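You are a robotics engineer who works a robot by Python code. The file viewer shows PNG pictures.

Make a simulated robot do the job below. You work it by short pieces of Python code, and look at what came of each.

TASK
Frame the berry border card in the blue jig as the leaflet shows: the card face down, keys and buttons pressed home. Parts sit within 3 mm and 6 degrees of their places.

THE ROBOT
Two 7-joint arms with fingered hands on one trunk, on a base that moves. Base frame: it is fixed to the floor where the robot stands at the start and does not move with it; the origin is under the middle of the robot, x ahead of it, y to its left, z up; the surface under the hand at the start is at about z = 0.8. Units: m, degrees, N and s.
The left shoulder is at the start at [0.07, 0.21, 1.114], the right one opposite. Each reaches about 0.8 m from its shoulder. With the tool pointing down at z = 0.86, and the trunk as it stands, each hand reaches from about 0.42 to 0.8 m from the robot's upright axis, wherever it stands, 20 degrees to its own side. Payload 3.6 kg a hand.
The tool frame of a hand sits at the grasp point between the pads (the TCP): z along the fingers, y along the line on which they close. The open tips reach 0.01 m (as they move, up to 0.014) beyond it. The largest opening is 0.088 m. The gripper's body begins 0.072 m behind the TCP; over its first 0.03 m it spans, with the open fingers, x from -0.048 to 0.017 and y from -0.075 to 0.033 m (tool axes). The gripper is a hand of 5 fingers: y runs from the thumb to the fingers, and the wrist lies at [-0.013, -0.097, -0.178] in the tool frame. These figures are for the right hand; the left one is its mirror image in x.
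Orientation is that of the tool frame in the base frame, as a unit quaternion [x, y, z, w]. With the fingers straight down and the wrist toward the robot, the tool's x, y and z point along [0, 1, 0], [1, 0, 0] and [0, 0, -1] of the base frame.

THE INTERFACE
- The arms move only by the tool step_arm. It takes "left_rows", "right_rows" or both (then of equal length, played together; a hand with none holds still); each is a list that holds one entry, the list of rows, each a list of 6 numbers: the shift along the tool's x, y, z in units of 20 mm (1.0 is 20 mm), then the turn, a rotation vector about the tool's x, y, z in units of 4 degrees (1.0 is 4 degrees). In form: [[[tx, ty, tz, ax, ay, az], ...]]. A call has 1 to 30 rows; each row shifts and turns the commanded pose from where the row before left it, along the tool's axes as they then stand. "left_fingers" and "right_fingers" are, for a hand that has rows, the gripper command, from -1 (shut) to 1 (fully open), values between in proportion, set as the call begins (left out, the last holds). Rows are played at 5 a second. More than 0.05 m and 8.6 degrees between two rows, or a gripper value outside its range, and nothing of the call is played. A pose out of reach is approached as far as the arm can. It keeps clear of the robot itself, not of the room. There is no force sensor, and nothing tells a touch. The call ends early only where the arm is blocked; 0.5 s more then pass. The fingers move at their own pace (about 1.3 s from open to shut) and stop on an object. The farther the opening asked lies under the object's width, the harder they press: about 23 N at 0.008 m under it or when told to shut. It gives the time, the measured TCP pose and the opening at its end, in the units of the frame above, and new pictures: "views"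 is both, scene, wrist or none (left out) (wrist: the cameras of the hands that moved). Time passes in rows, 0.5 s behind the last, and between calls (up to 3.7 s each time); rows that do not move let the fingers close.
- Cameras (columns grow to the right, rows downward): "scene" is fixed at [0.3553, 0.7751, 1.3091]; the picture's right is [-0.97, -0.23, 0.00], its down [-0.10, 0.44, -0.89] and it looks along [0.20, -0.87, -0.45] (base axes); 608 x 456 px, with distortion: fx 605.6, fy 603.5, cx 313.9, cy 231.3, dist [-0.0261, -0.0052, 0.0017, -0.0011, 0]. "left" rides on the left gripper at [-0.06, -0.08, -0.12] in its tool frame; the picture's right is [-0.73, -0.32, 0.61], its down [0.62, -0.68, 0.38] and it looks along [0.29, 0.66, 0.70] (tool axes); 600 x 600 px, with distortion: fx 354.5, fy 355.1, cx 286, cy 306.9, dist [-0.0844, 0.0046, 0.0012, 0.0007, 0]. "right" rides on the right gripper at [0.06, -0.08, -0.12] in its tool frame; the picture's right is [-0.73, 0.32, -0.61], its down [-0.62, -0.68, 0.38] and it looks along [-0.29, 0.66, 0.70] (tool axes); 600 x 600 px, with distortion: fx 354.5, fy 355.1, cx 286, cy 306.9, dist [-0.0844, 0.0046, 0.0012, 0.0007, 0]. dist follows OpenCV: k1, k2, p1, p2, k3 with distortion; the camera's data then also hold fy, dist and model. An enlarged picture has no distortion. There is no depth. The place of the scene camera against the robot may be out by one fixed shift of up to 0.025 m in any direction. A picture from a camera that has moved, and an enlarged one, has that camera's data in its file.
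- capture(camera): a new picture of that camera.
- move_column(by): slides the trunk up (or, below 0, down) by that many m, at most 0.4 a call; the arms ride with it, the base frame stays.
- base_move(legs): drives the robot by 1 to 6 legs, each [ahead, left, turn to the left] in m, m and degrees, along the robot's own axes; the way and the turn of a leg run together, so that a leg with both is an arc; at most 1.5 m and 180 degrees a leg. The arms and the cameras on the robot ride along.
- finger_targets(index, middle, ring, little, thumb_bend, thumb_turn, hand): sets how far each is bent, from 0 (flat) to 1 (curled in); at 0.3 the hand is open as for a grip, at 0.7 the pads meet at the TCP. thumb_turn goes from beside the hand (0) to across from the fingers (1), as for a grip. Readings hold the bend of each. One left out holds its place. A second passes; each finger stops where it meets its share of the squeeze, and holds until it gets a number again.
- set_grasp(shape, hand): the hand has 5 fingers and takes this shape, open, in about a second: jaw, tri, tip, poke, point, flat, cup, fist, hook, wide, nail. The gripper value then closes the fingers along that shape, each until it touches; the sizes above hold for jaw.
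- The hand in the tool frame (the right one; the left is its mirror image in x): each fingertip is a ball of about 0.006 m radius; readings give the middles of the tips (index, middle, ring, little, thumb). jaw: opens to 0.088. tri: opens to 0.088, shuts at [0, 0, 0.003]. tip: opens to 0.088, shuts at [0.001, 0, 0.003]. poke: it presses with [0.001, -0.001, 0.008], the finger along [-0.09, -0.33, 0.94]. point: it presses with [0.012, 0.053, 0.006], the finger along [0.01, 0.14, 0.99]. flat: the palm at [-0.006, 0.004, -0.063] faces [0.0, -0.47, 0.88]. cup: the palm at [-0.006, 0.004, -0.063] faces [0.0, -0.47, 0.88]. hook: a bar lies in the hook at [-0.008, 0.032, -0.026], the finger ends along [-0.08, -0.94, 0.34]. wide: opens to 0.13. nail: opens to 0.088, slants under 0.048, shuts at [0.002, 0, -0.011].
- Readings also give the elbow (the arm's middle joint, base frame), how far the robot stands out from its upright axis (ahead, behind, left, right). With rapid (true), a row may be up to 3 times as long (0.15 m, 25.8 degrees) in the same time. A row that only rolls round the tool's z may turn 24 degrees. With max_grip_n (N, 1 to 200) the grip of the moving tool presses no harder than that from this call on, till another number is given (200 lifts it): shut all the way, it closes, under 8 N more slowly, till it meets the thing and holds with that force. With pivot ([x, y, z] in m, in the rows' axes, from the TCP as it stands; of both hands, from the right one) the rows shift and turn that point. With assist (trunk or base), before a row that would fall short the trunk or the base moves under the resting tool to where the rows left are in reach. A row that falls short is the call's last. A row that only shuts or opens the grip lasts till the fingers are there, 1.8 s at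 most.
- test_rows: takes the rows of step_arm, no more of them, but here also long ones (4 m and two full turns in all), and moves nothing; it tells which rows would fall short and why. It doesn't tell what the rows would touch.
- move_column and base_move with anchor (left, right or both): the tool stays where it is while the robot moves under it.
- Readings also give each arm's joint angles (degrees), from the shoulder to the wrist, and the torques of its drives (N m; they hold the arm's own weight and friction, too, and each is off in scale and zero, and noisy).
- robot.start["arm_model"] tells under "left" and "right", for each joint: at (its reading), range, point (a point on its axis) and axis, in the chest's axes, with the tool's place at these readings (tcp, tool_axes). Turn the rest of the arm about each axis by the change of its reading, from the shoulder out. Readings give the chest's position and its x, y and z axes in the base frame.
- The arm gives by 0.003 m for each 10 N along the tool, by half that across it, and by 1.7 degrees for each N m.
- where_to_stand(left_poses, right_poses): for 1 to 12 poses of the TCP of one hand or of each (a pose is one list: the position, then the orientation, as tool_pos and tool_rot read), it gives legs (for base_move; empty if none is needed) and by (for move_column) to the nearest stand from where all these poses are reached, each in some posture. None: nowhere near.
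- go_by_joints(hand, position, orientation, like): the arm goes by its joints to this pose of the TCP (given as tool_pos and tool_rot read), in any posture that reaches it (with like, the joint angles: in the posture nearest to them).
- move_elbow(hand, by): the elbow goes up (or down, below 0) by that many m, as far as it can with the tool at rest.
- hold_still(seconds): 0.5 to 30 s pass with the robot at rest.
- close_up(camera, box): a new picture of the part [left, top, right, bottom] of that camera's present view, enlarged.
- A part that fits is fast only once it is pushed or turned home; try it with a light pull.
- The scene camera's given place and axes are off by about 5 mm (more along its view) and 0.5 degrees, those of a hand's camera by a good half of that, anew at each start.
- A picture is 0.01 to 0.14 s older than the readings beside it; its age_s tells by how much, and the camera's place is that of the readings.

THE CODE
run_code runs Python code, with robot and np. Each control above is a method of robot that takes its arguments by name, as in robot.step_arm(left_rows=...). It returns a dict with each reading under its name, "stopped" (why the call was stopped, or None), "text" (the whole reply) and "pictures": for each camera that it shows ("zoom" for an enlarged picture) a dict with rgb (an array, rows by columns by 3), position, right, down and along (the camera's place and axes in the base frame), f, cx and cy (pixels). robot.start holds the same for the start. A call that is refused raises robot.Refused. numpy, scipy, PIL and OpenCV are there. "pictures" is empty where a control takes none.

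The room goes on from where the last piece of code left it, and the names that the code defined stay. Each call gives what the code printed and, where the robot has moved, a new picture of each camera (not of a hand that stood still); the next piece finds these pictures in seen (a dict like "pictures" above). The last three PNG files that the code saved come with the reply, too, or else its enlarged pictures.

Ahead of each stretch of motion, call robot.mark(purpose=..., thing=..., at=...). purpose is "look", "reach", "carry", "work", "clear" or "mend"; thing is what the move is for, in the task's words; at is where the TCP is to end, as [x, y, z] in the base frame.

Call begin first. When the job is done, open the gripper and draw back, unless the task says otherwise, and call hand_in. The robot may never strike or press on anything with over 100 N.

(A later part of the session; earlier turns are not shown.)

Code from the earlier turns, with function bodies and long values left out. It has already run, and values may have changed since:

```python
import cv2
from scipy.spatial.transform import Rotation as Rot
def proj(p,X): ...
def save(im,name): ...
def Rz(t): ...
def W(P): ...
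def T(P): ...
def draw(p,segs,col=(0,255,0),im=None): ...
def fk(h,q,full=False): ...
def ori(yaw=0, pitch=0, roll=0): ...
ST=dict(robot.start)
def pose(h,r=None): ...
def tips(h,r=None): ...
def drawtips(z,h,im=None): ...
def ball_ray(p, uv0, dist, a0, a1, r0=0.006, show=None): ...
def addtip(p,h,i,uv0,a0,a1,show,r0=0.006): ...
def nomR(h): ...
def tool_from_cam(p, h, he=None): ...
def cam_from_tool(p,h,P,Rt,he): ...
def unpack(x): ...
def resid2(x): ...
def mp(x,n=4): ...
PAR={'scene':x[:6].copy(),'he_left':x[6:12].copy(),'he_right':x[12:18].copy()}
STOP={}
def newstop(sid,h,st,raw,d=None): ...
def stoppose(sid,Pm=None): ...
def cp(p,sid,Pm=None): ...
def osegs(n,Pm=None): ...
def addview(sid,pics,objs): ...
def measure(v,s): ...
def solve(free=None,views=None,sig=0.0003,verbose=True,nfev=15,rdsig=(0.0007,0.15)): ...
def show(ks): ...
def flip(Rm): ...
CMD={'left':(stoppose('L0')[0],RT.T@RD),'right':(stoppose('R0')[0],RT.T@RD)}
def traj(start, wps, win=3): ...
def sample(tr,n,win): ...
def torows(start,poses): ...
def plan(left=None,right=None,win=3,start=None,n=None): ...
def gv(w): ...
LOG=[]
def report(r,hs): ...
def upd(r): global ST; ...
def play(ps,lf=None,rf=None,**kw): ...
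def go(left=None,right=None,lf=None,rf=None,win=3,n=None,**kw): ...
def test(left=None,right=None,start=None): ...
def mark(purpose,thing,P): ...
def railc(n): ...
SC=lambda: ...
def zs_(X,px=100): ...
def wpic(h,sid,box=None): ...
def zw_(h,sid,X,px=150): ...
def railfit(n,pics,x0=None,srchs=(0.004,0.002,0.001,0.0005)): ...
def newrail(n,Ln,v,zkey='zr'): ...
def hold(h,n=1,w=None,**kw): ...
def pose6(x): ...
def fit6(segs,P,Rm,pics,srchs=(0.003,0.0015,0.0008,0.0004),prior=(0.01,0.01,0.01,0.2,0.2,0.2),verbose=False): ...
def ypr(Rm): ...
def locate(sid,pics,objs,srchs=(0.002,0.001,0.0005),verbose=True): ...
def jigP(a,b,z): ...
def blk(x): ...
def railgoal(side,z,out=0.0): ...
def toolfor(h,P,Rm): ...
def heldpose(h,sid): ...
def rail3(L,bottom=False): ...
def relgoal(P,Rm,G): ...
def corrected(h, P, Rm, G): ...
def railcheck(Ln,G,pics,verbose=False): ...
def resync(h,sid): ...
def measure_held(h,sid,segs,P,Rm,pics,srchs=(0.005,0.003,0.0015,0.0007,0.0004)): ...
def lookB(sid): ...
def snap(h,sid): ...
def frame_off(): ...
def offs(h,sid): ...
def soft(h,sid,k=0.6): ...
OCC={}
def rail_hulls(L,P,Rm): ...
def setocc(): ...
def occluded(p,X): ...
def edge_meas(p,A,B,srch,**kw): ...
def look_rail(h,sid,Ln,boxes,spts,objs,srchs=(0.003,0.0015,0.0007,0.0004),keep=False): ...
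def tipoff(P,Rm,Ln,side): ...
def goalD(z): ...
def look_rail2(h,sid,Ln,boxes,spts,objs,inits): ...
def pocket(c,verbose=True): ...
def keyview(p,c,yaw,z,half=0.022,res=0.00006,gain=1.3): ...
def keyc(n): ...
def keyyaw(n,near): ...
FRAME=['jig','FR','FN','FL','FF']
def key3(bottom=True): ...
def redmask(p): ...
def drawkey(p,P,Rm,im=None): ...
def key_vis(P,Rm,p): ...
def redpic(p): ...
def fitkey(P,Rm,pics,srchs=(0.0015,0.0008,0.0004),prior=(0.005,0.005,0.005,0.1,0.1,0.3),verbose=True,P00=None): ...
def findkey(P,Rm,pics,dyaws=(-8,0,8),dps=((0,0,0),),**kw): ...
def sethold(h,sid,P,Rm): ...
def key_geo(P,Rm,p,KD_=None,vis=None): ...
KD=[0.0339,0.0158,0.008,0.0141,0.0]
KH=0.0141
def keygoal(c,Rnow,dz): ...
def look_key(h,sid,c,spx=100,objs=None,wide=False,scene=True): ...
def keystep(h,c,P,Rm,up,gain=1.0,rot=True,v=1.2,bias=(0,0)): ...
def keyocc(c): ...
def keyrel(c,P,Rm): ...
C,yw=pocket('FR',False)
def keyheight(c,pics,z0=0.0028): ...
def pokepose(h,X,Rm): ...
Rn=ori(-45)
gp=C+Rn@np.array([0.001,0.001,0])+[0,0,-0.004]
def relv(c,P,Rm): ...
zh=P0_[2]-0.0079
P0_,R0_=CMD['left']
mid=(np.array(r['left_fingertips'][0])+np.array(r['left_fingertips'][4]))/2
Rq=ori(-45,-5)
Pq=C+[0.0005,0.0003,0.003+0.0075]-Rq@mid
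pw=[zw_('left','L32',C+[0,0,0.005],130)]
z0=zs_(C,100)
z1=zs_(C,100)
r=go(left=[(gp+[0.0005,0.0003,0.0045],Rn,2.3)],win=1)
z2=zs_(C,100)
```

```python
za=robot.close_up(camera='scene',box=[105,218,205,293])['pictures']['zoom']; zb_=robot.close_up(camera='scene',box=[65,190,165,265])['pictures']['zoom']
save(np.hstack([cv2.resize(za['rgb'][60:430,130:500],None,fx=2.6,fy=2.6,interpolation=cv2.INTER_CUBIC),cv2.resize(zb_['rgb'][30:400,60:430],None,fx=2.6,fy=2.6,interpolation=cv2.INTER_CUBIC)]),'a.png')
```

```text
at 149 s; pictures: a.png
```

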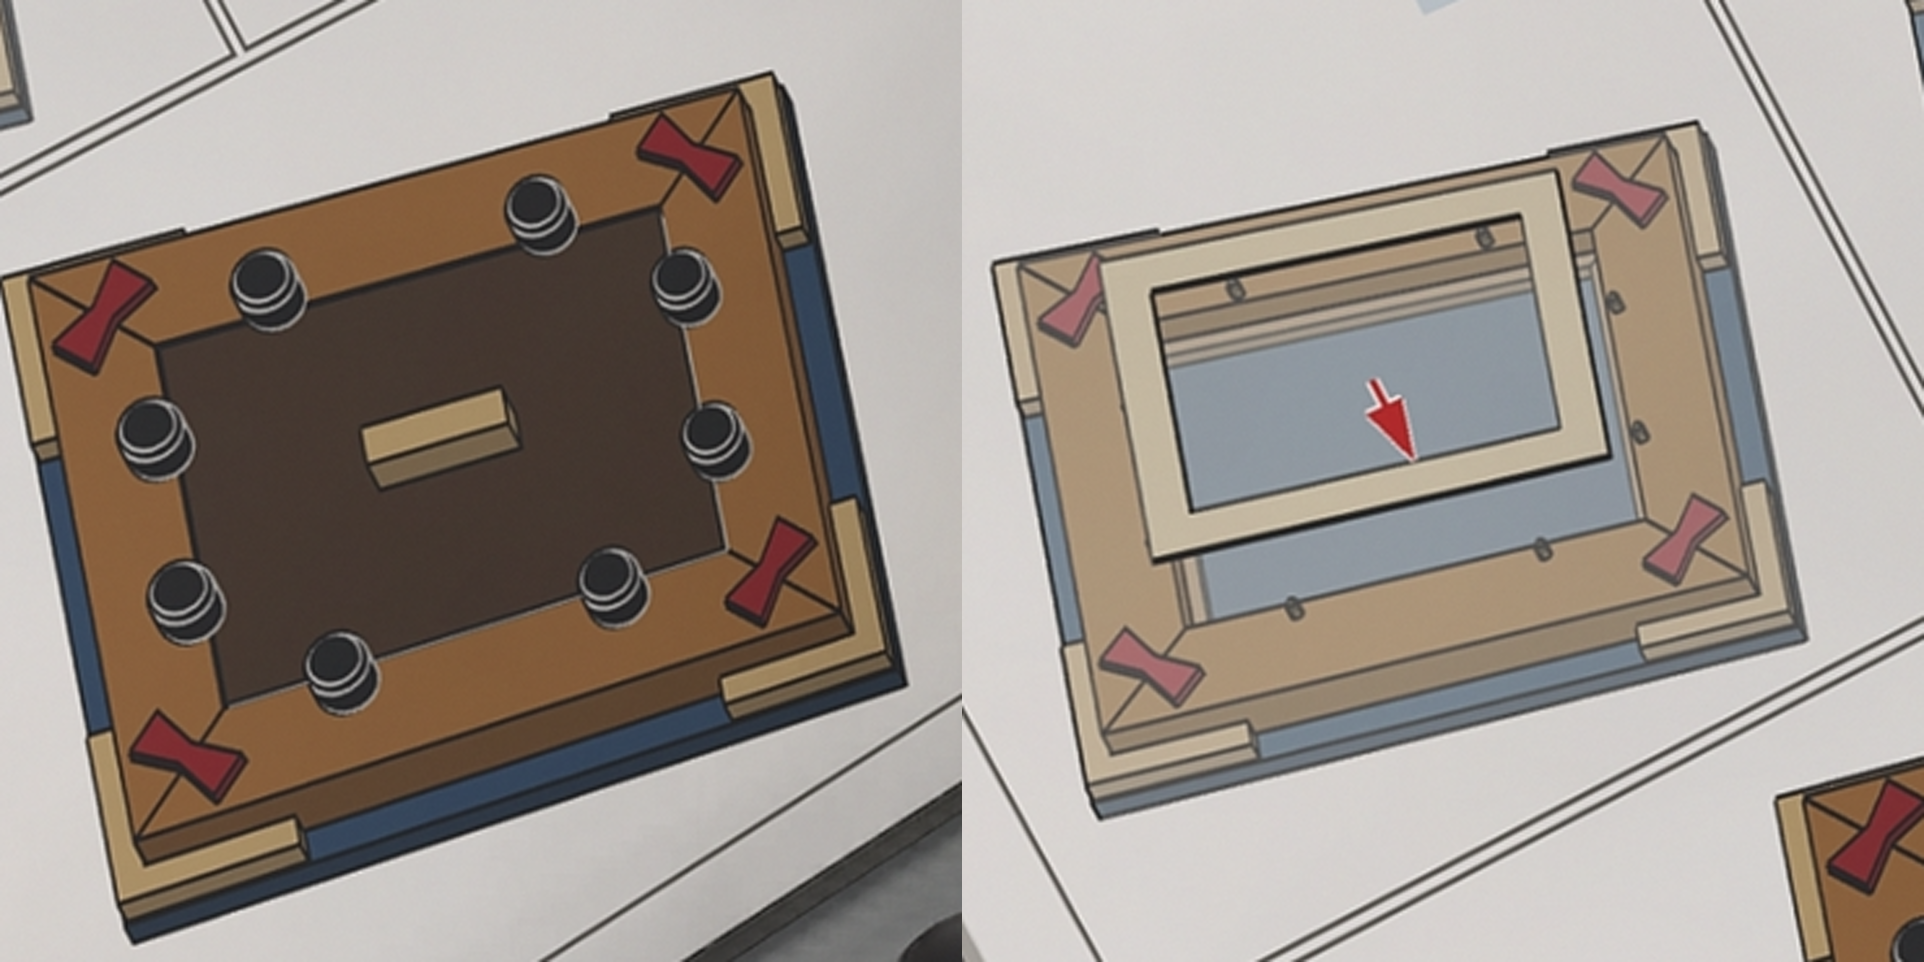

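```python
def force(h,st,st0):
    q=np.radians(st[h+'_joint angles']); p,Rt,pts,axs=fk(h,q,True); Jv=np.cross(axs,p-pts)
    dt=np.array(st0[h+'_joint torques'])-np.array(st[h+'_joint torques'])
    F=np.linalg.lstsq(Jv,dt,rcond=None)[0]; return F,dt-Jv@F
for i,(c,st) in enumerate(LOG):
    if 'left_tool_pos' in st and pose('left',st)[0][2]-c['left'][0][2]>0.004:
        j=i-1
        while pose('left',LOG[j][1])[0][2]-LOG[j][0]['left'][0][2]>0.003: j-=1
        F,res=force('left',st,LOG[j][1]); print(i,np.round((pose('left',st)[0]-c['left'][0])*1000,1),np.round(F,1),np.round(res,2))
save(np.zeros((8,8,3),np.uint8),'a.png')
```

```text
58 [-0.2 -0.2  7. ] [ 2.4 -3.8 10. ] [ 0.5  -0.32 -0.54 -0.13  0.12 -0.51  0.11]
59 [-0.   0.4 11.1] [ 2.7 -4.  18.9] [ 0.06 -0.12  0.07 -0.14  0.21 -0.45  0.1 ]
70 [-0.3 -0.3  6.3] [ 3.4 -1.3  8.6] [ 0.02 -0.21  0.07 -0.34  0.16 -0.42  0.11]
74 [ 1.5 -1.9 11.9] [ 5.5 -1.4 22.8] [-0.87  0.24  1.98 -0.66  0.42 -0.42  0.14]
at 149 s; pictures: a.png
```

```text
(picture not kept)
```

```python
import inspect
print(CMD); print(pose('left'), pose('right'))
print(C, gp, ypr(Rn))
```

```text
{'left': (array([0.5749, 0.0669, 0.8351]), array([[ 0.7071,  0.7071, -0.    ],
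       [ 0.7071, -0.7071,  0.    ],
       [ 0.    , -0.    , -1.    ]])), 'right': (array([ 0.6893, -0.2452,  0.8226]), array([[-0.0089,  1.    ,  0.    ],
       [ 1.    ,  0.0089, -0.    ],
       [-0.    ,  0.    , -1.    ]]))}
(array([0.5729, 0.0668, 0.8361]), array([[ 0.7044,  0.7098, -0.0017],
       [ 0.7098, -0.7044, -0.0011],
       [-0.0019, -0.0005, -1.    ]])) (array([ 0.6893, -0.2442,  0.8231]), array([[-0.0113,  0.9999, -0.0023],
       [ 0.9999,  0.0113, -0.0033],
       [-0.0032, -0.0023, -1.    ]]))
[0.573  0.0666 0.8346] [0.5744 0.0666 0.8306] [ 45.   0. 180.]
at 149 s; pictures: none, as the robot has not moved
```

```python
sc=robot.capture(camera='scene')['pictures']['scene']
l=robot.capture(camera='left')['pictures']['left']
z=zs_(C+[0,0,0.004],80)
im=np.hstack([cv2.resize(sc['rgb'],(800,600)),l['rgb']])
save(im,'a.png'); save(z['rgb'],'b.png')
z2=zw_('left','L32',C+[0,0,0.003],110); save(z2['rgb'],'c.png')
print(ST['left_opening'] if 'left_opening' in ST else [k for k in ST])
```

```text
['stopped', 'text', 'clock', 'left_tool_pos', 'left_tool_rot', 'left_width', 'left_shape', 'left_bend', 'left_fingertips', 'left_joint angles', 'left_joint torques', 'left_elbow', 'right_tool_pos', 'right_tool_rot', 'right_width', 'right_shape', 'right_bend', 'right_fingertips', 'right_joint angles', 'right_joint torques', 'right_elbow', 'trunk travel left (down, up)', 'robot x, y, heading', 'stands out', 'chest position', 'chest axes', 'pictures', 'arm_model', "left joints allow a turn about the tool's z of", 'taken', "right joints allow a turn about the tool's z of"]
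at 149 s; pictures: a.png, b.png, c.png
```

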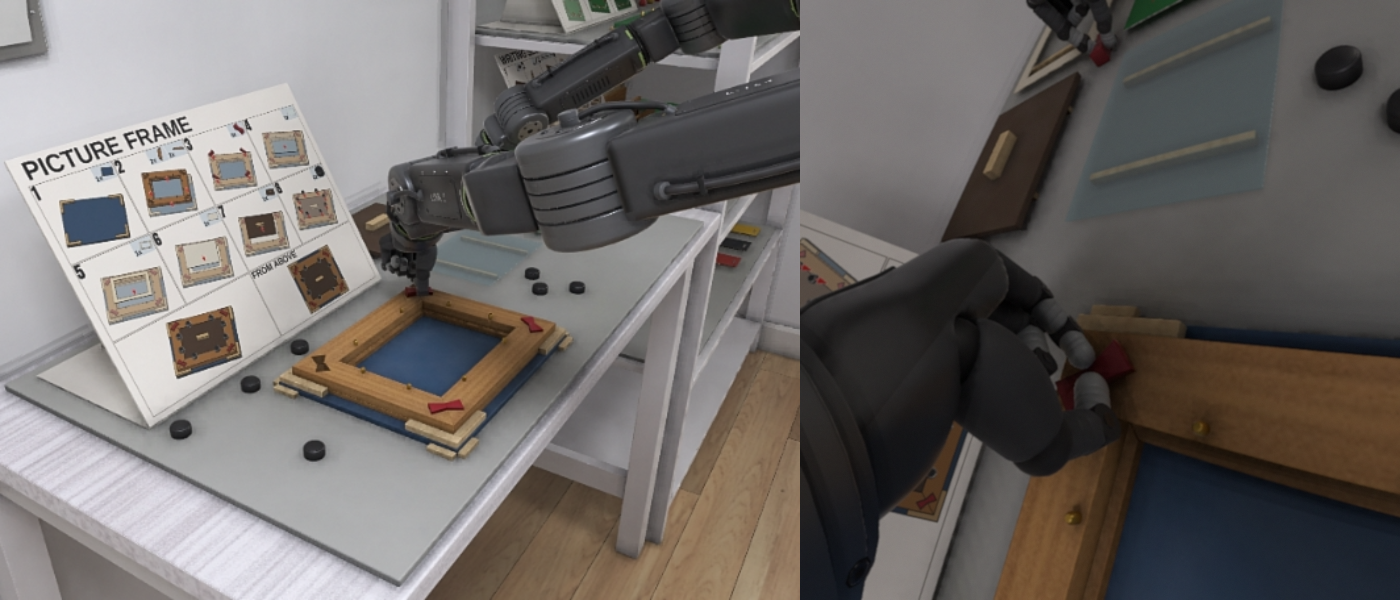

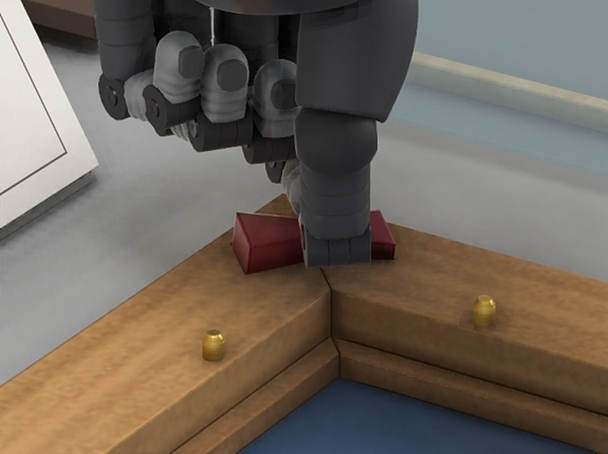

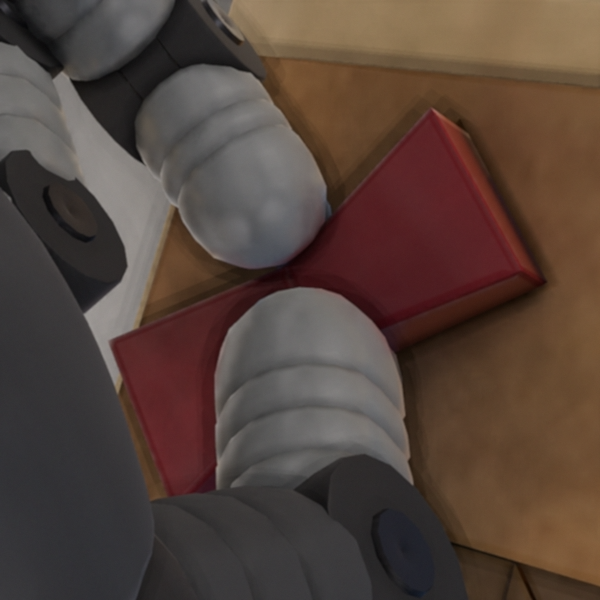

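```python
print(KD,KH,PAR['rp'],PAR['zf'])
for cm,st in LOG[-14:]:
    P,Rm=cm['left']
    print(round(st['clock'],1),np.round(P*1000,1),ypr(Rm),'meas',np.round(T(st['left_tool_pos'])*1000,1),'w',st['left_width'],st['left_shape'],np.round(st['left_joint torques'],1))
```

```text
[0.0339, 0.0158, 0.008, 0.0141, 0.0] 0.0141 [0.0361 0.0087 0.0169 0.0174 0.0312] [0.8346]
132.8 [574.4  66.6 851.6] [ 45.   0. 180.] meas [572.7  65.9 851.4] w 0.0033 nail [13.2 -2.8  6.   0.8 -0.3  0.1  0.1]
133.5 [574.4  66.6 846.1] [ 45.   0. 180.] meas [574.4  66.5 847.1] w 0.0033 nail [12.3 -3.1  5.6  0.4 -0.3  0.2  0.1]
134.5 [575.   66.  842.8] [ 45.69  -1.6  179.83] meas [574.6  65.4 843.1] w 0.0034 nail [12.7 -2.5  5.4  0.9 -0.4  0.2  0.1]
135.7 [576.1  66.4 838.4] [ 45.69  -1.6  179.83] meas [575.   67.2 840.7] w 0.0034 nail [12.4 -3.5  5.8  0.4 -0.4  0.3  0.1]
137.1 [576.1  66.4 824.5] [ 45.69  -1.6  179.83] meas [575.8  66.1 830.8] w 0.0055 nail [ 6.8 -2.7  2.5  1.1 -0.4 -0.7 -0. ]
138.3 [576.1  66.4 835.5] [ 45.69  -1.6  179.83] meas [575.8  67.4 836.2] w 0.0042 nail [12.9 -3.   5.7  0.4 -0.4  0.1  0.1]
140.0 [576.1  66.4 836.5] [ 45.69  -1.6  179.83] meas [575.9  67.  837.9] w 0.0191 nail [12.2 -3.4  5.6  0.7 -0.3  0.1  0. ]
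141.7 [576.1  66.4 836.5] [ 45.69  -1.6  179.83] meas [575.9  67.  837.9] w 0.0 nail [12.8 -2.9  5.3  0.5 -0.3  0.2  0.1]
143.7 [575.1  68.2 817.9] [  45.    0. -175.] meas [576.6  66.3 829.8] w 0.0023 nail [ 0.2 -1.1 -3.6  0.4 -0.9 -2.  -0.1]
145.0 [574.4  66.6 837.1] [ 45.   0. 180.] meas [575.3  66.6 836.3] w 0.0 nail [12.6 -2.8  5.5  1.7 -0.4  0.2  0.2]
146.0 [574.4  66.6 837.1] [ 45.   0. 180.] meas [575.2  66.8 836.1] w 0.0181 nail [12.6 -3.5  5.5  1.4 -0.3  0.2  0.1]
146.9 [574.9  66.9 830.6] [ 45.   0. 180.] meas [574.1  67.6 831.5] w 0.0183 nail [12.3 -3.6  5.   1.6 -0.4  0.2  0.1]
148.2 [574.9  66.9 830.6] [ 45.   0. 180.] meas [574.2  68.  831.5] w 0.0032 nail [12.1 -3.1  4.9  1.4 -0.3 -0.   0.1]
149.1 [574.9  66.9 835.1] [ 45.   0. 180.] meas [572.9  66.8 836.1] w 0.0029 nail [13.1 -2.2  5.4  1.6 -0.4 -0.   0.1]
at 149 s; pictures: none, as the robot has not moved
```

```python
ims=[]
for box in ([118,228,194,292],[146,88,202,150],[218,120,268,178]):
    p=robot.close_up(camera='scene',box=box)['pictures']['zoom']['rgb']; ims.append(cv2.resize(p,(int(p.shape[1]*600/p.shape[0]),600),interpolation=cv2.INTER_CUBIC))
save(np.hstack(ims),'a.png')
```

```text
at 149 s; pictures: none, as the robot has not moved
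```

```python
save(np.hstack(ims),'leaf2.png'); import os; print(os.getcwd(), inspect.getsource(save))
```

```text
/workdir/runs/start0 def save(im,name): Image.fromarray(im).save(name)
at 149 s; pictures: none, as the robot has not moved
```

View /workdir/runs/start0/leaf2.png

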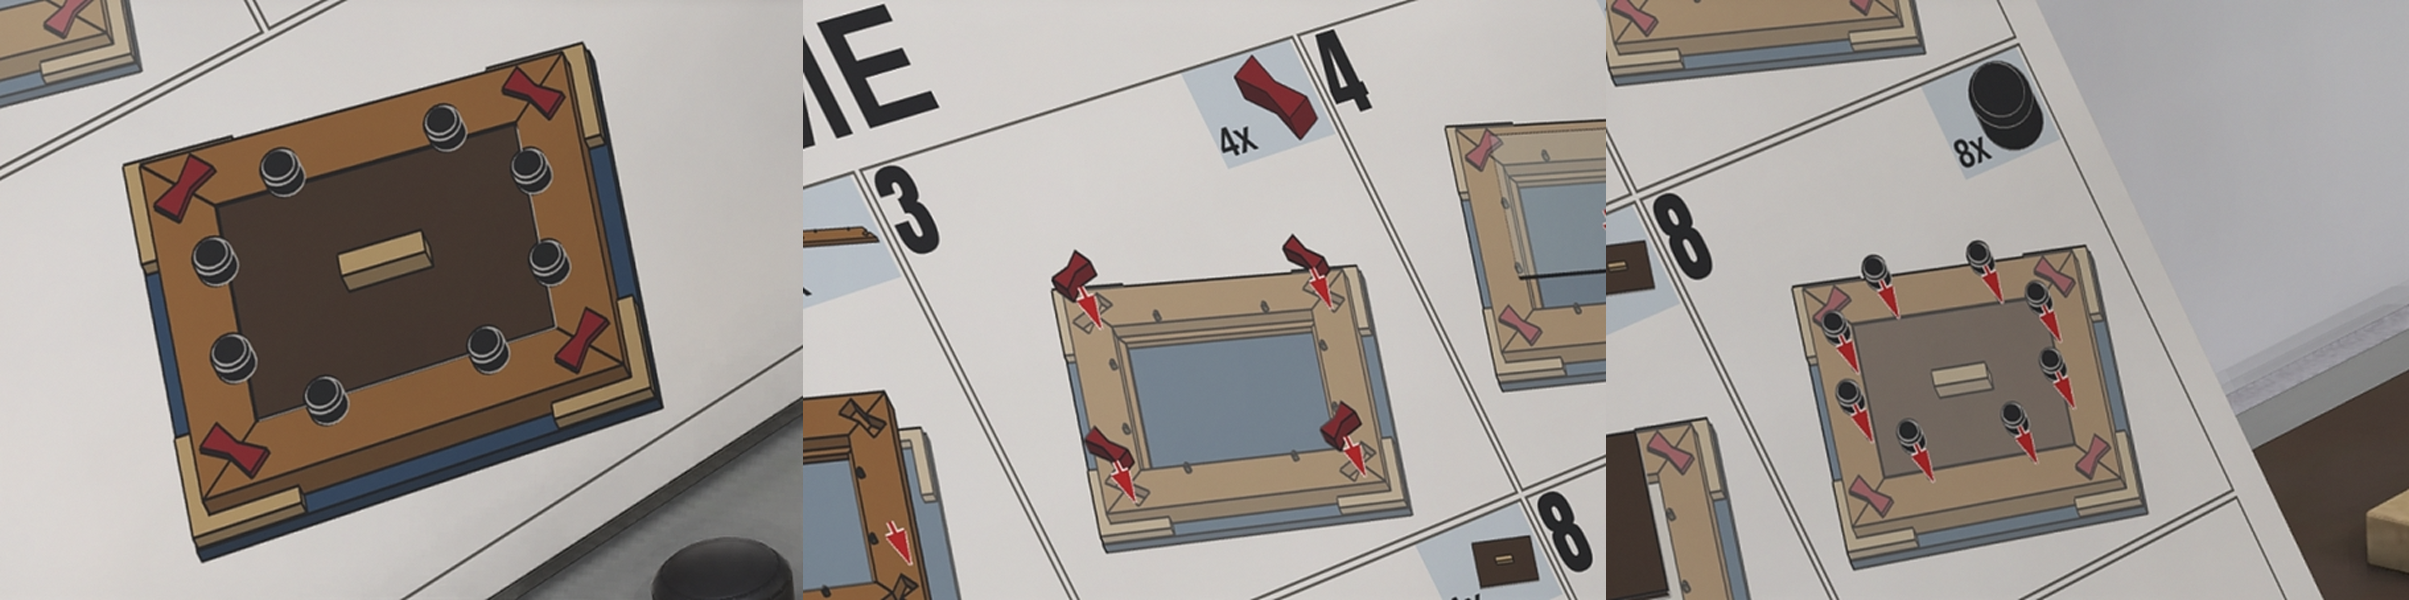

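```python
Cf,ywf=pocket('FL')
z=zs_(Cf-[0,0,0.003],48)
q=dict(z); q['rgb']=np.clip((z['rgb']/255.)**0.6*300,0,255).astype(np.uint8)
im=q['rgb'].copy()
Rp=Rz(ywf)
print(np.degrees(ywf))
for dz,col in ((0,(0,255,255)),(0.011,(0,255,0)),(0.012,(255,255,0)),(0.014,(255,0,0))):
    for sg in (1,-1):
        for yy in (0.0095,-0.0095):
            X=Cf+Rp@np.array([sg*0.0175,yy,-dz]); u,v=proj(z,W(X))[0]; cv2.circle(im,(int(round(u)),int(round(v))),2,col,-1)
save(np.hstack([q['rgb'],im]),'a.png')
```

```text
FL [571.7  272.17 834.65] shear -0.83 gap 0.85
135.19719776232748
at 149 s; pictures: a.png
```

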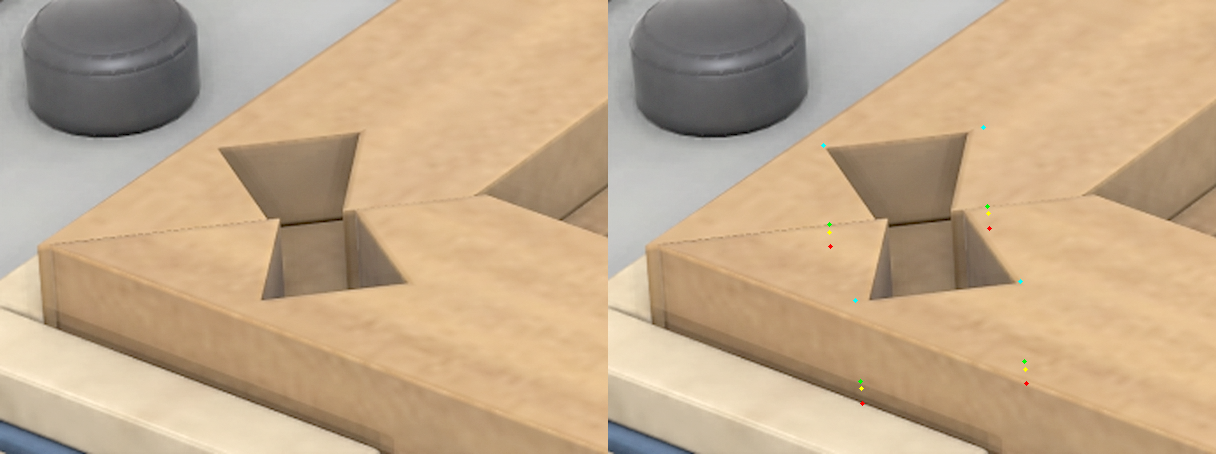

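```python
mark('work','far-right key',[0.5755,0.0668,0.8315])
r=go(left=[([0.5758,0.0668,0.8312],Rn,3)],win=1)
r=hold('left',3,0.019,max_grip_n=200)
r=go(left=[([0.5752,0.0672,0.8385],Rn,6)],win=1,views='wrist')
newstop('L33','left',ST,r['pictures']['left'])
z=zs_(C+[0,0,0.004],64); z2=zw_('left','L33',C+[0,0,0.003],110)
save(np.hstack([cv2.resize(z['rgb'],(800,600)),z2['rgb']]),'a.png')
```

```text
left cmd [575.8  66.8 831.2] d [-0.3  1.4  0.4] dr [-0.06  0.1   0.08] w 3.2 q [ 68   0 -95  52  83 -36 -14]
left cmd [575.8  66.8 831.2] d [-0.1  1.4  0. ] dr [-0.    0.    0.08] w 19.1 q [ 68   0 -95  52  83 -36 -14]
left cmd [575.2  67.2 838.5] d [-1.   0.8  0.6] dr [ 0.   -0.    0.22] w 19.1 q [ 68   1 -95  54  82 -37 -12]
at 152 s; pictures: scene, left, a.png
```

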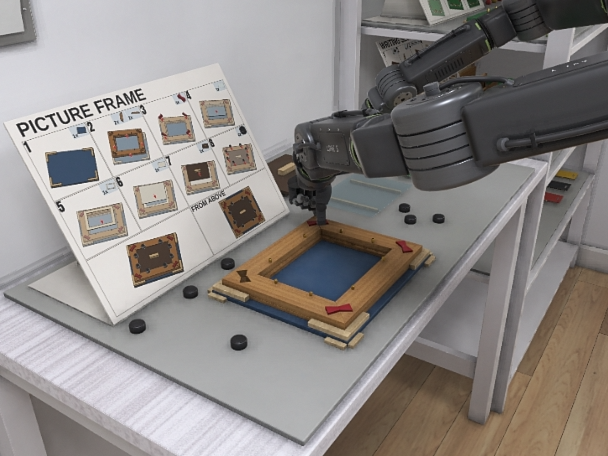

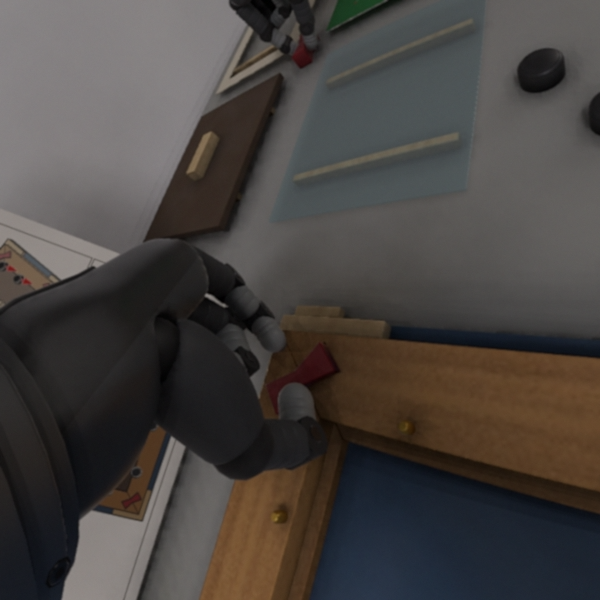

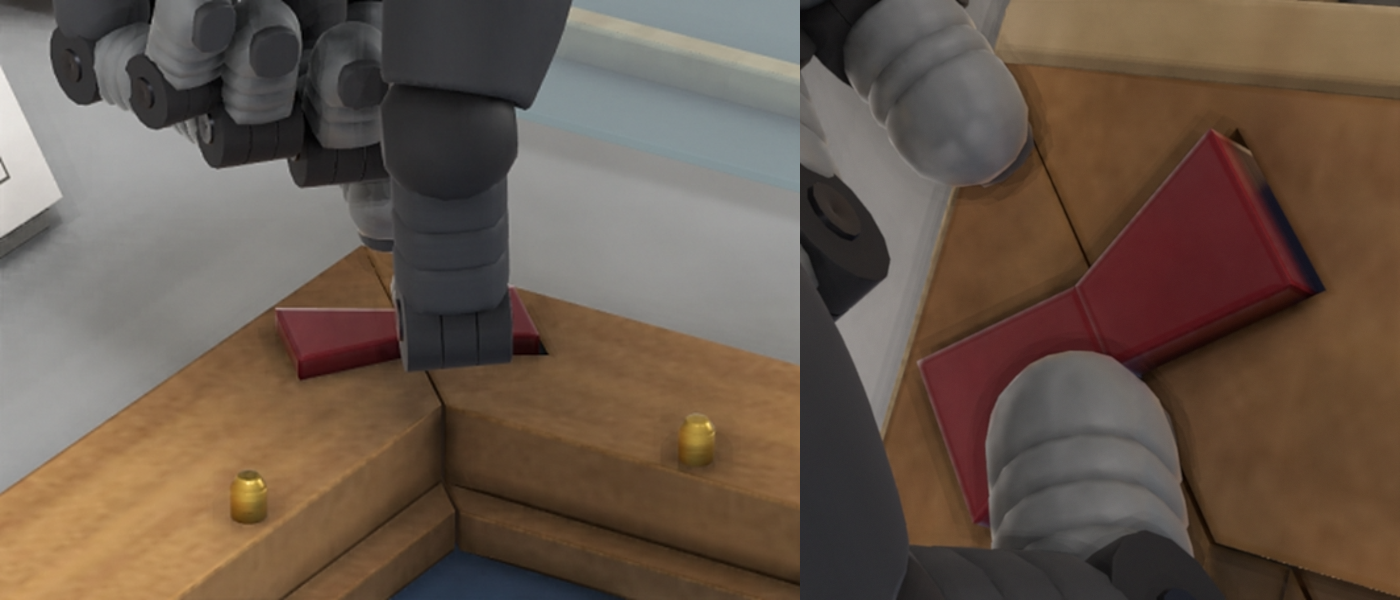

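```python
Rp5=ori(-45,-5)
mark('work','far-right key',[0.5745,0.067,0.830])
r=go(left=[([0.5740,0.0680,0.8365],Rp5,3)],lf=0.0,win=1,n=4); st0=dict(ST)
r=go(left=[([0.5740,0.0680,0.8290],Rp5,4),([0.5740,0.0680,0.8105],Rp5,5)],win=1,views='wrist')
print(force('left',ST,st0))
newstop('L34','left',ST,r['pictures']['left'])
z=zs_(C+[0,0,0.004],64); z2=zw_('left','L34',C+[0,0,0.003],110)
save(np.hstack([cv2.resize(z['rgb'],(800,600)),z2['rgb']]),'a.png')
```

```text
left cmd [574.   68.  836.5] d [-1.1  0.7 -0.2] dr [-0.07 -0.01 -0.01] w 0.0 q [ 68  -3 -93  49  81 -43 -13]
left cmd [574.   68.  810.5] d [ 0.3 -1.1 19.8] dr [-0.84 -0.5   0.23] w 2.3 q [ 66  -5 -91  43  83 -42 -19]
(array([ 1.9269,  0.3715, 38.1969]), array([-0.8593,  0.3337,  1.9867, -0.3723,  0.245 , -0.1999,  0.1118]))
at 156 s; pictures: scene, left, a.png
```

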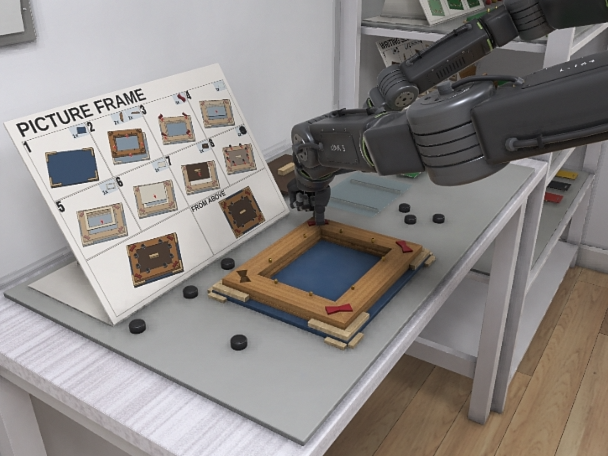

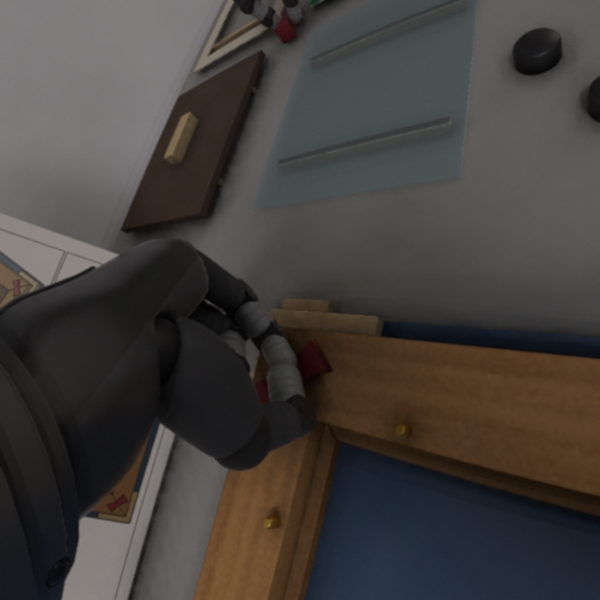

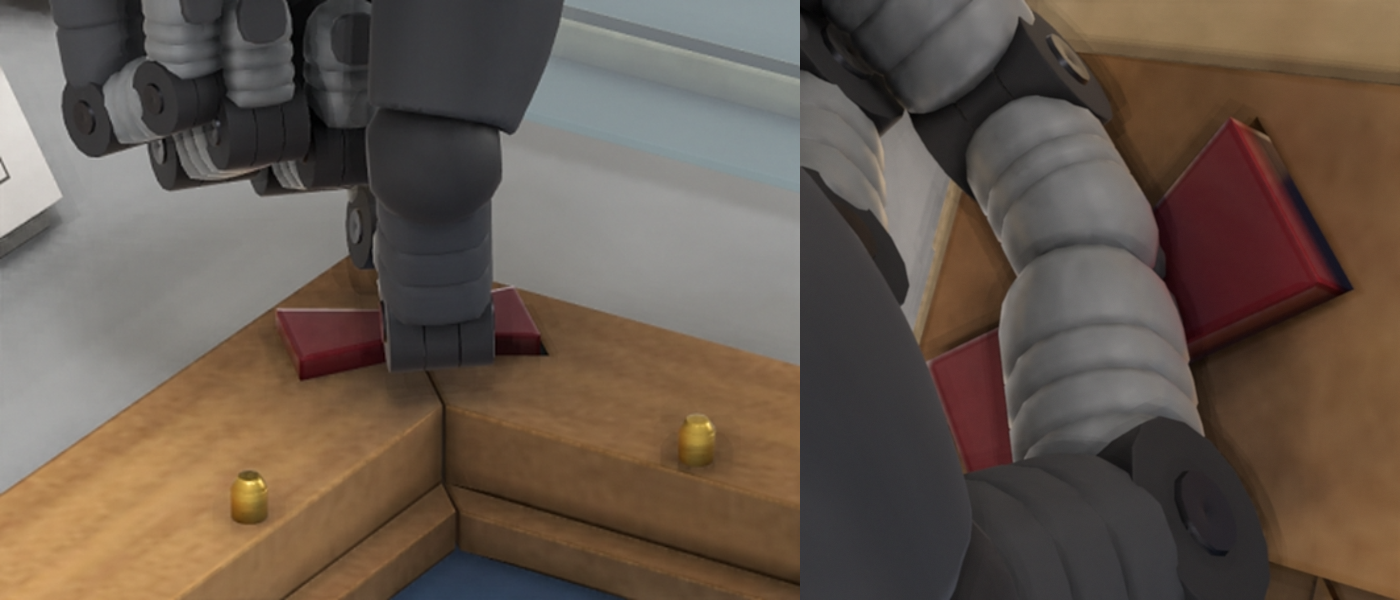

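```python
zA=z
mark('work','far-right key',[0.5745,0.0668,0.8330])
r=go(left=[([0.5740,0.0680,0.8300],Rp5,10),([0.5742,0.0668,0.8370],Rn,6)],win=1)
r=hold('left',2,0.018)
r=go(left=[([0.5745,0.0665,0.8308],Rn,4)],win=1)
r=hold('left',2,0.0,max_grip_n=2,views='wrist'); st0=dict(ST)
newstop('L35','left',ST,r['pictures']['left']); zB=zs_(C+[0,0,0.004],48)
r=go(left=[([0.5745,0.0665,0.8333],Rn,1.3)],win=1,views='wrist')
print(force('left',ST,st0))
newstop('L36','left',ST,r['pictures']['left']); zC=zs_(C+[0,0,0.004],48)
save(np.hstack([zB['rgb'],zC['rgb']]),'a.png')
```

```text
left cmd [574.2  66.8 837. ] d [-1.8 -1.2  1.3] dr [-0.16  0.04 -0.03] w 0.0 q [ 66   1 -91  54  79 -38 -12]
left cmd [574.2  66.8 837. ] d [-1.7 -1.2  1.1] dr [-0.22  0.13 -0.03] w 17.8 q [ 66   1 -91  54  79 -38 -13]
left cmd [574.5  66.5 830.8] d [-0.5  0.1 -0.1] dr [ 0.02 -0.26  0.22] w 17.8 q [ 65   0 -91  52  79 -38 -14]
left cmd [574.5  66.5 830.8] d [1.  1.4 0.6] dr [ 0.09 -0.35  0.08] w 4.6 q [ 65   0 -91  52  79 -38 -14]
left cmd [574.5  66.5 833.3] d [0.2 0.4 1.2] dr [ 0.02 -0.25  0.08] w 3.4 q [ 66   0 -91  53  79 -38 -14]
(array([-1.767 ,  2.4892,  0.3562]), array([ 0.0127,  0.1014, -0.1039,  0.1766, -0.0443,  0.204 ,  0.0125]))
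at 162 s; pictures: scene, left, a.png
```

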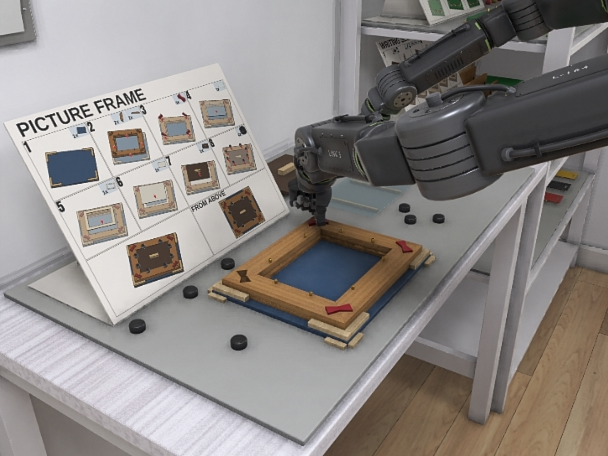

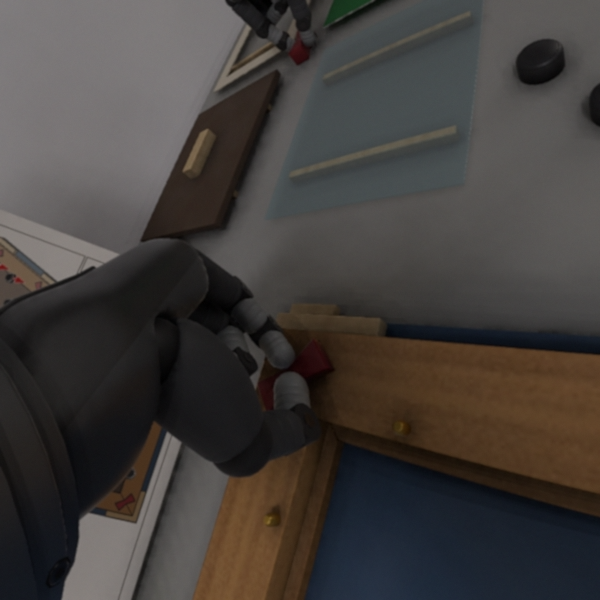

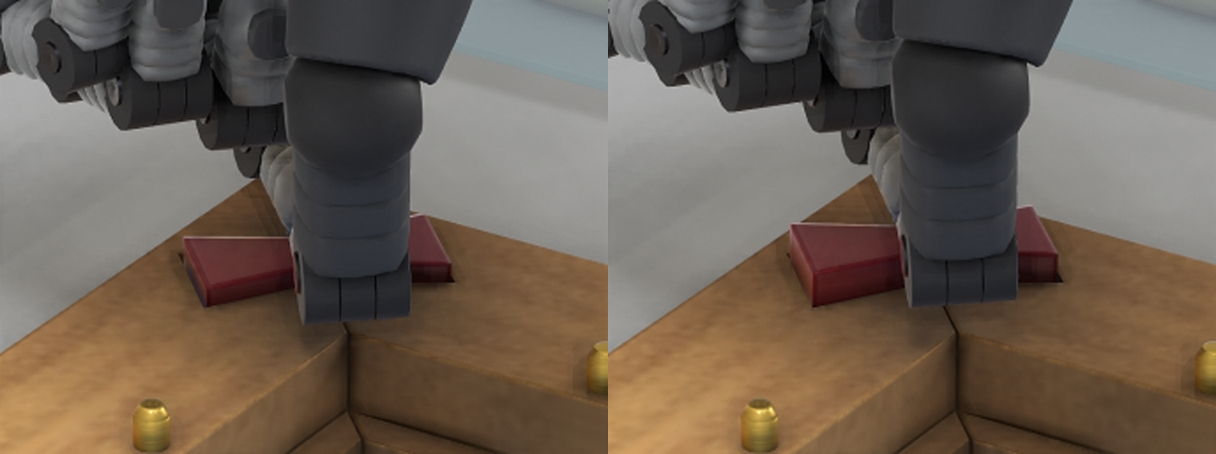

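```python
mark('mend','far-right key',[0.5745,0.0665,0.8465])
r=go(left=[([0.5750,0.0665,0.8465],Rn,3)],win=1,views='wrist')
newstop('L37','left',ST,r['pictures']['left'])
sethold('left','L37',C+[0,0,0.0028+0.0155],Rz(pocket('FR',False)[1]))
P,Rm=look_key('left','L37','FR',wide=True)
```

```text
left cmd [575.   66.5 846.5] d [-0.1 -0.   0.8] dr [ 0.09 -0.35  0.08] w 3.4 q [ 67   1 -91  55  78 -39 -12]
left held [572.97  66.59 852.95] [45.2  0.   0. ] in tool [-1.27 -1.45 -5.66]
L37 true-cmd [ 0.92 -0.71 -0.87] [ 0.24 -0.24  0.16] true-read [ 1.   -0.68 -1.67] sd [0.2  0.08 0.26 1.39 1.74 0.96] n 82
key scores [87, 87, 87, 87, 87, 87, 87, 87, 87]
left held [573.04  67.   851.65] [44.43 -3.34  0.91] in tool [-1.14 -2.9  -6.02]
bottom centre in pocket axes (long,across,up) [1.17 0.45 2.93] ypr [-0.77 -3.34  0.91]
at 163 s; pictures: scene, left, a.png
```

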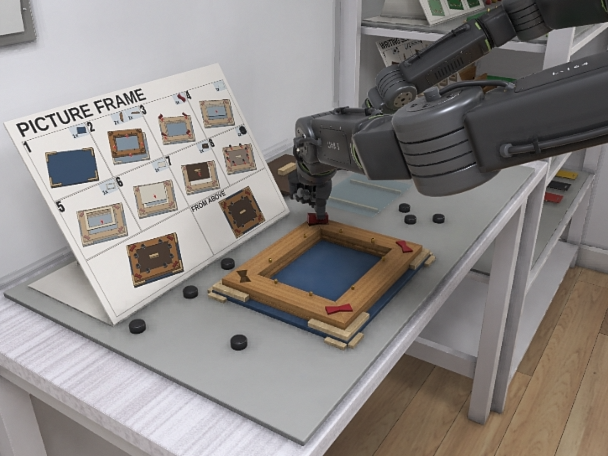

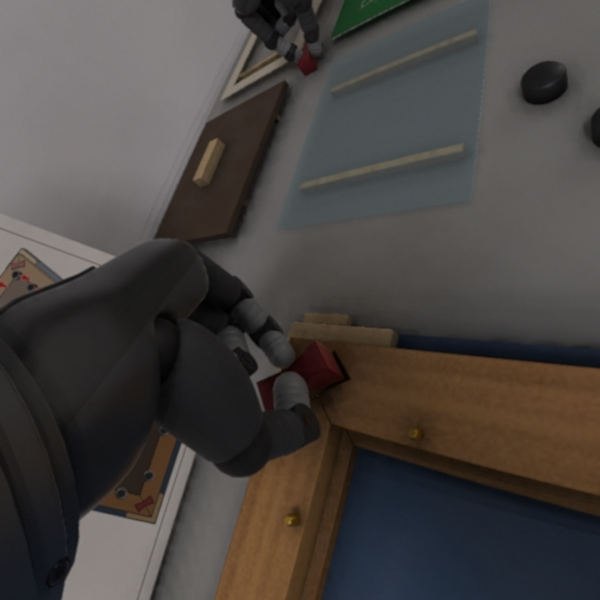

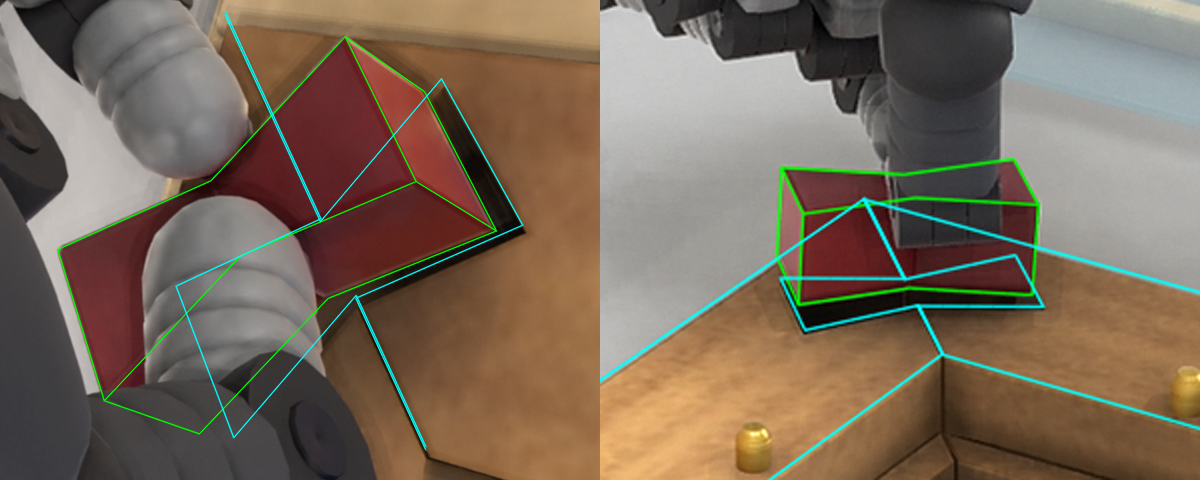

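```python
mark('mend','far-right key',[0.5745,0.0665,0.8440])
wp=keystep('left','FR',P,Rm,0.0004)
r=go(left=[wp],win=1,views='wrist')
newstop('L38','left',ST,r['pictures']['left'])
P,Rm=look_key('left','L38','FR')
```

```text
left cmd [574.8  65.8 844. ] d [-0.4 -0.3 -0.1] dr [ 0.06 -0.06 -0.16] w 3.4 q [ 66   1 -88  52  83 -40 -16]
L38 true-cmd [ 0.4  -0.39 -0.72] [ 0.16 -0.06 -0.03] true-read [ 0.79 -0.09 -0.65] sd [0.34 0.11 0.32 1.78 1.78 1.11] n 67
key scores [72]
left held [573.07  66.96 849.08] [44.65 -0.31  0.26] in tool [-0.72 -2.49 -5.83]
bottom centre in pocket axes (long,across,up) [0.41 0.26 0.34] ypr [-0.55 -0.31  0.26]
at 165 s; pictures: scene, left, a.png
```

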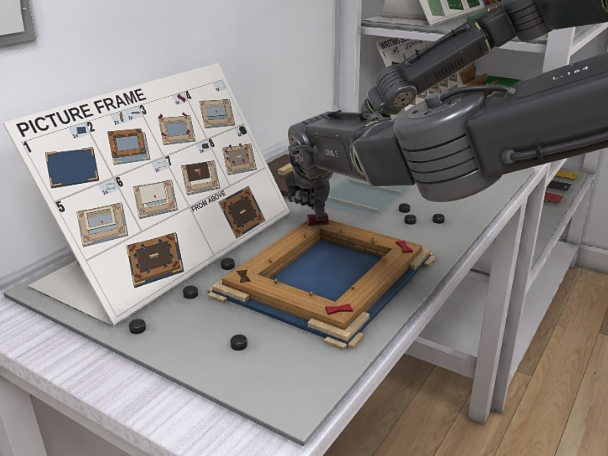

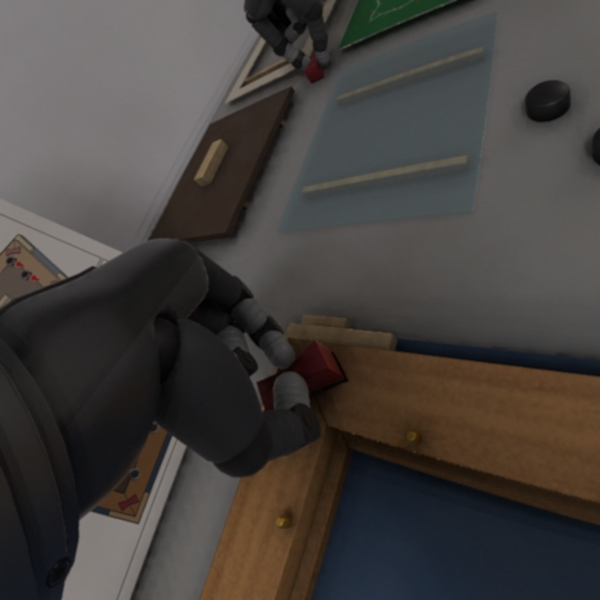

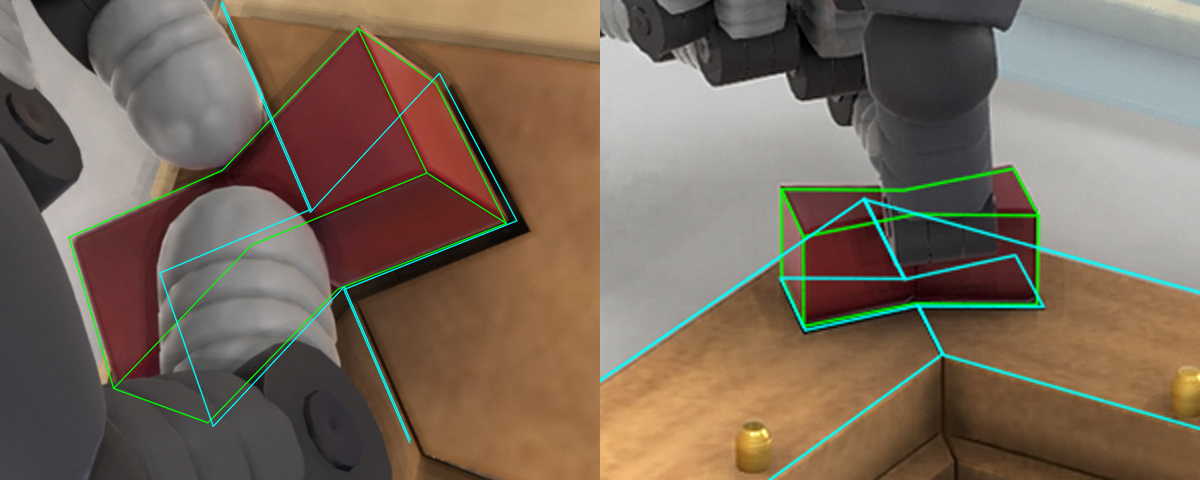

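```python
_locate=locate
def nin(v,tol=0.00015):
    n=0
    for raw,nm,m in v['ms']:
        sg=np.array(osegs(nm)); i=m[:,0].astype(int); X=sg[i,0]+(sg[i,1]-sg[i,0])*m[:,1:2]
        r=((proj(cp(raw,v['sid']),W(X))-m[:,2:4])*m[:,4:6]).sum(1)*m[:,6]; n+=np.exp(-(r/tol)**2/2).sum()
    return n
def locate(sid,pics,objs,srchs=(0.002,0.001,0.0005),verbose=True,inits=None):
    h=STOP[sid]['h']; prev=[s for s in STOP if STOP[s]['h']==h and s!=sid and np.any(PAR[s])]
    ini=inits or [(PAR[sid].copy(),srchs)]+([(PAR[prev[-1]].copy(),srchs[1:])] if prev else [])+[(np.r_[0,0,dz,0,0,0],srchs[1:]) for dz in (-0.0015,0.001)]
    res=[]
    for d,ss in ini:
        PAR[sid]=np.array(d,float); v=_locate(sid,pics,objs,ss,False); res.append((nin(v),PAR[sid].copy(),v))
    b=max(res,key=lambda x:x[0]); PAR[sid]=b[1]; P,Rm=stoppose(sid)
    if verbose: print(sid,'scores',[int(x[0]) for x in res],'true-cmd',np.round((P-CMD[h][0])*1000,2),np.round(np.degrees(Rot.from_matrix(Rm@CMD[h][1].T).as_rotvec()),2),'true-read',np.round(PAR[sid][:3]*1000,2))
    return b[2]
P,Rm=look_key('left','L38','FR')
```

```text
L38 scores [29, 32, 32, 28] true-cmd [-0.44 -0.37 -0.86] [ 0.09 -0.04 -0.03] true-read [-0.05 -0.08 -0.79]
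key scores [57]
left held [574.03  65.81 848.39] [43.33 -0.09  8.75] in tool [-0.28 -0.38 -5.29]
bottom centre in pocket axes (long,across,up) [ 0.29  0.84 -0.19] ypr [-1.87 -0.09  8.75]
at 165 s; pictures: a.png
```

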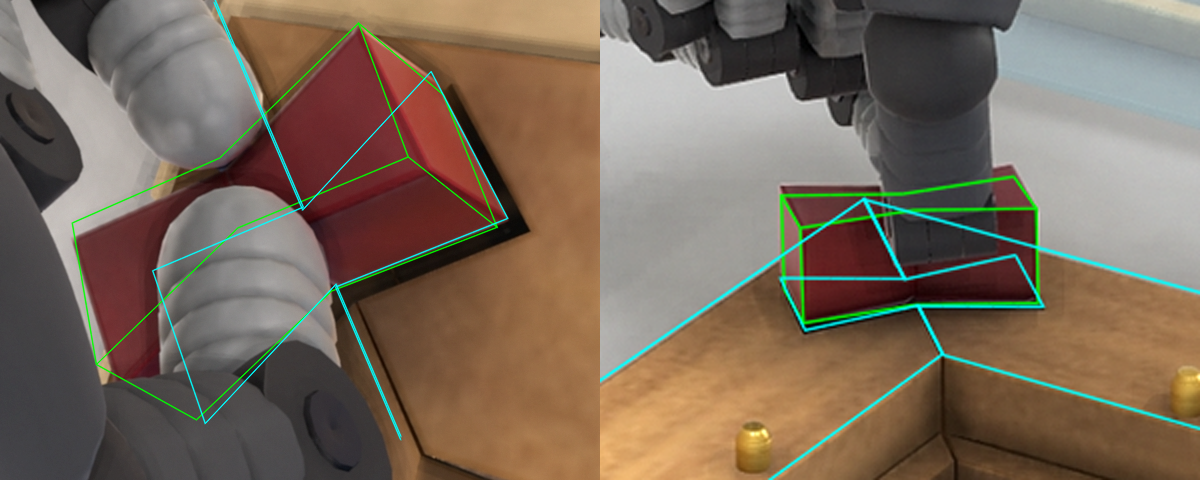

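```python
PAR['L38']=np.r_[0.0012,-0.0006,-0.0004,0,0,0]
pw=[zw_('left','L38',C+[0,0,0.004],120),zw_('left','L38',jigP(0.05,-0.06,0.83),230),wpic('left','L38')]
v=_locate('L38',pw,FRAME,(0.0007,0.0004)); print(nin(v),list(OCC))
ims=[]
for p in pw[:3]:
    p=cp(p,'L38'); q=dict(p); q['rgb']=np.clip(p['rgb']*1.5,0,255).astype(np.uint8); im=draw(q,sum([osegs(n) for n in FRAME],[]),(0,255,255))
    for raw,nm,m in v['ms']:
        if raw is p['raw']:
            for u in m[:,2:4]: cv2.circle(im,(int(u[0]),int(u[1])),2,(255,255,0),-1)
    ims.append(im)
save(np.hstack(ims),'a.png')
```

```text
L38 true-cmd [ 1.25 -0.95 -0.39] [ 0.11 -0.08 -0.31] true-read [ 1.64 -0.65 -0.32] sd [0.19 0.08 0.24 1.52 1.71 1.04] n 88
33.69240159548248 ['FR', 'FF', 'FN', 'FL', 'keyNL', 'keyNR']
at 165 s; pictures: a.png
```

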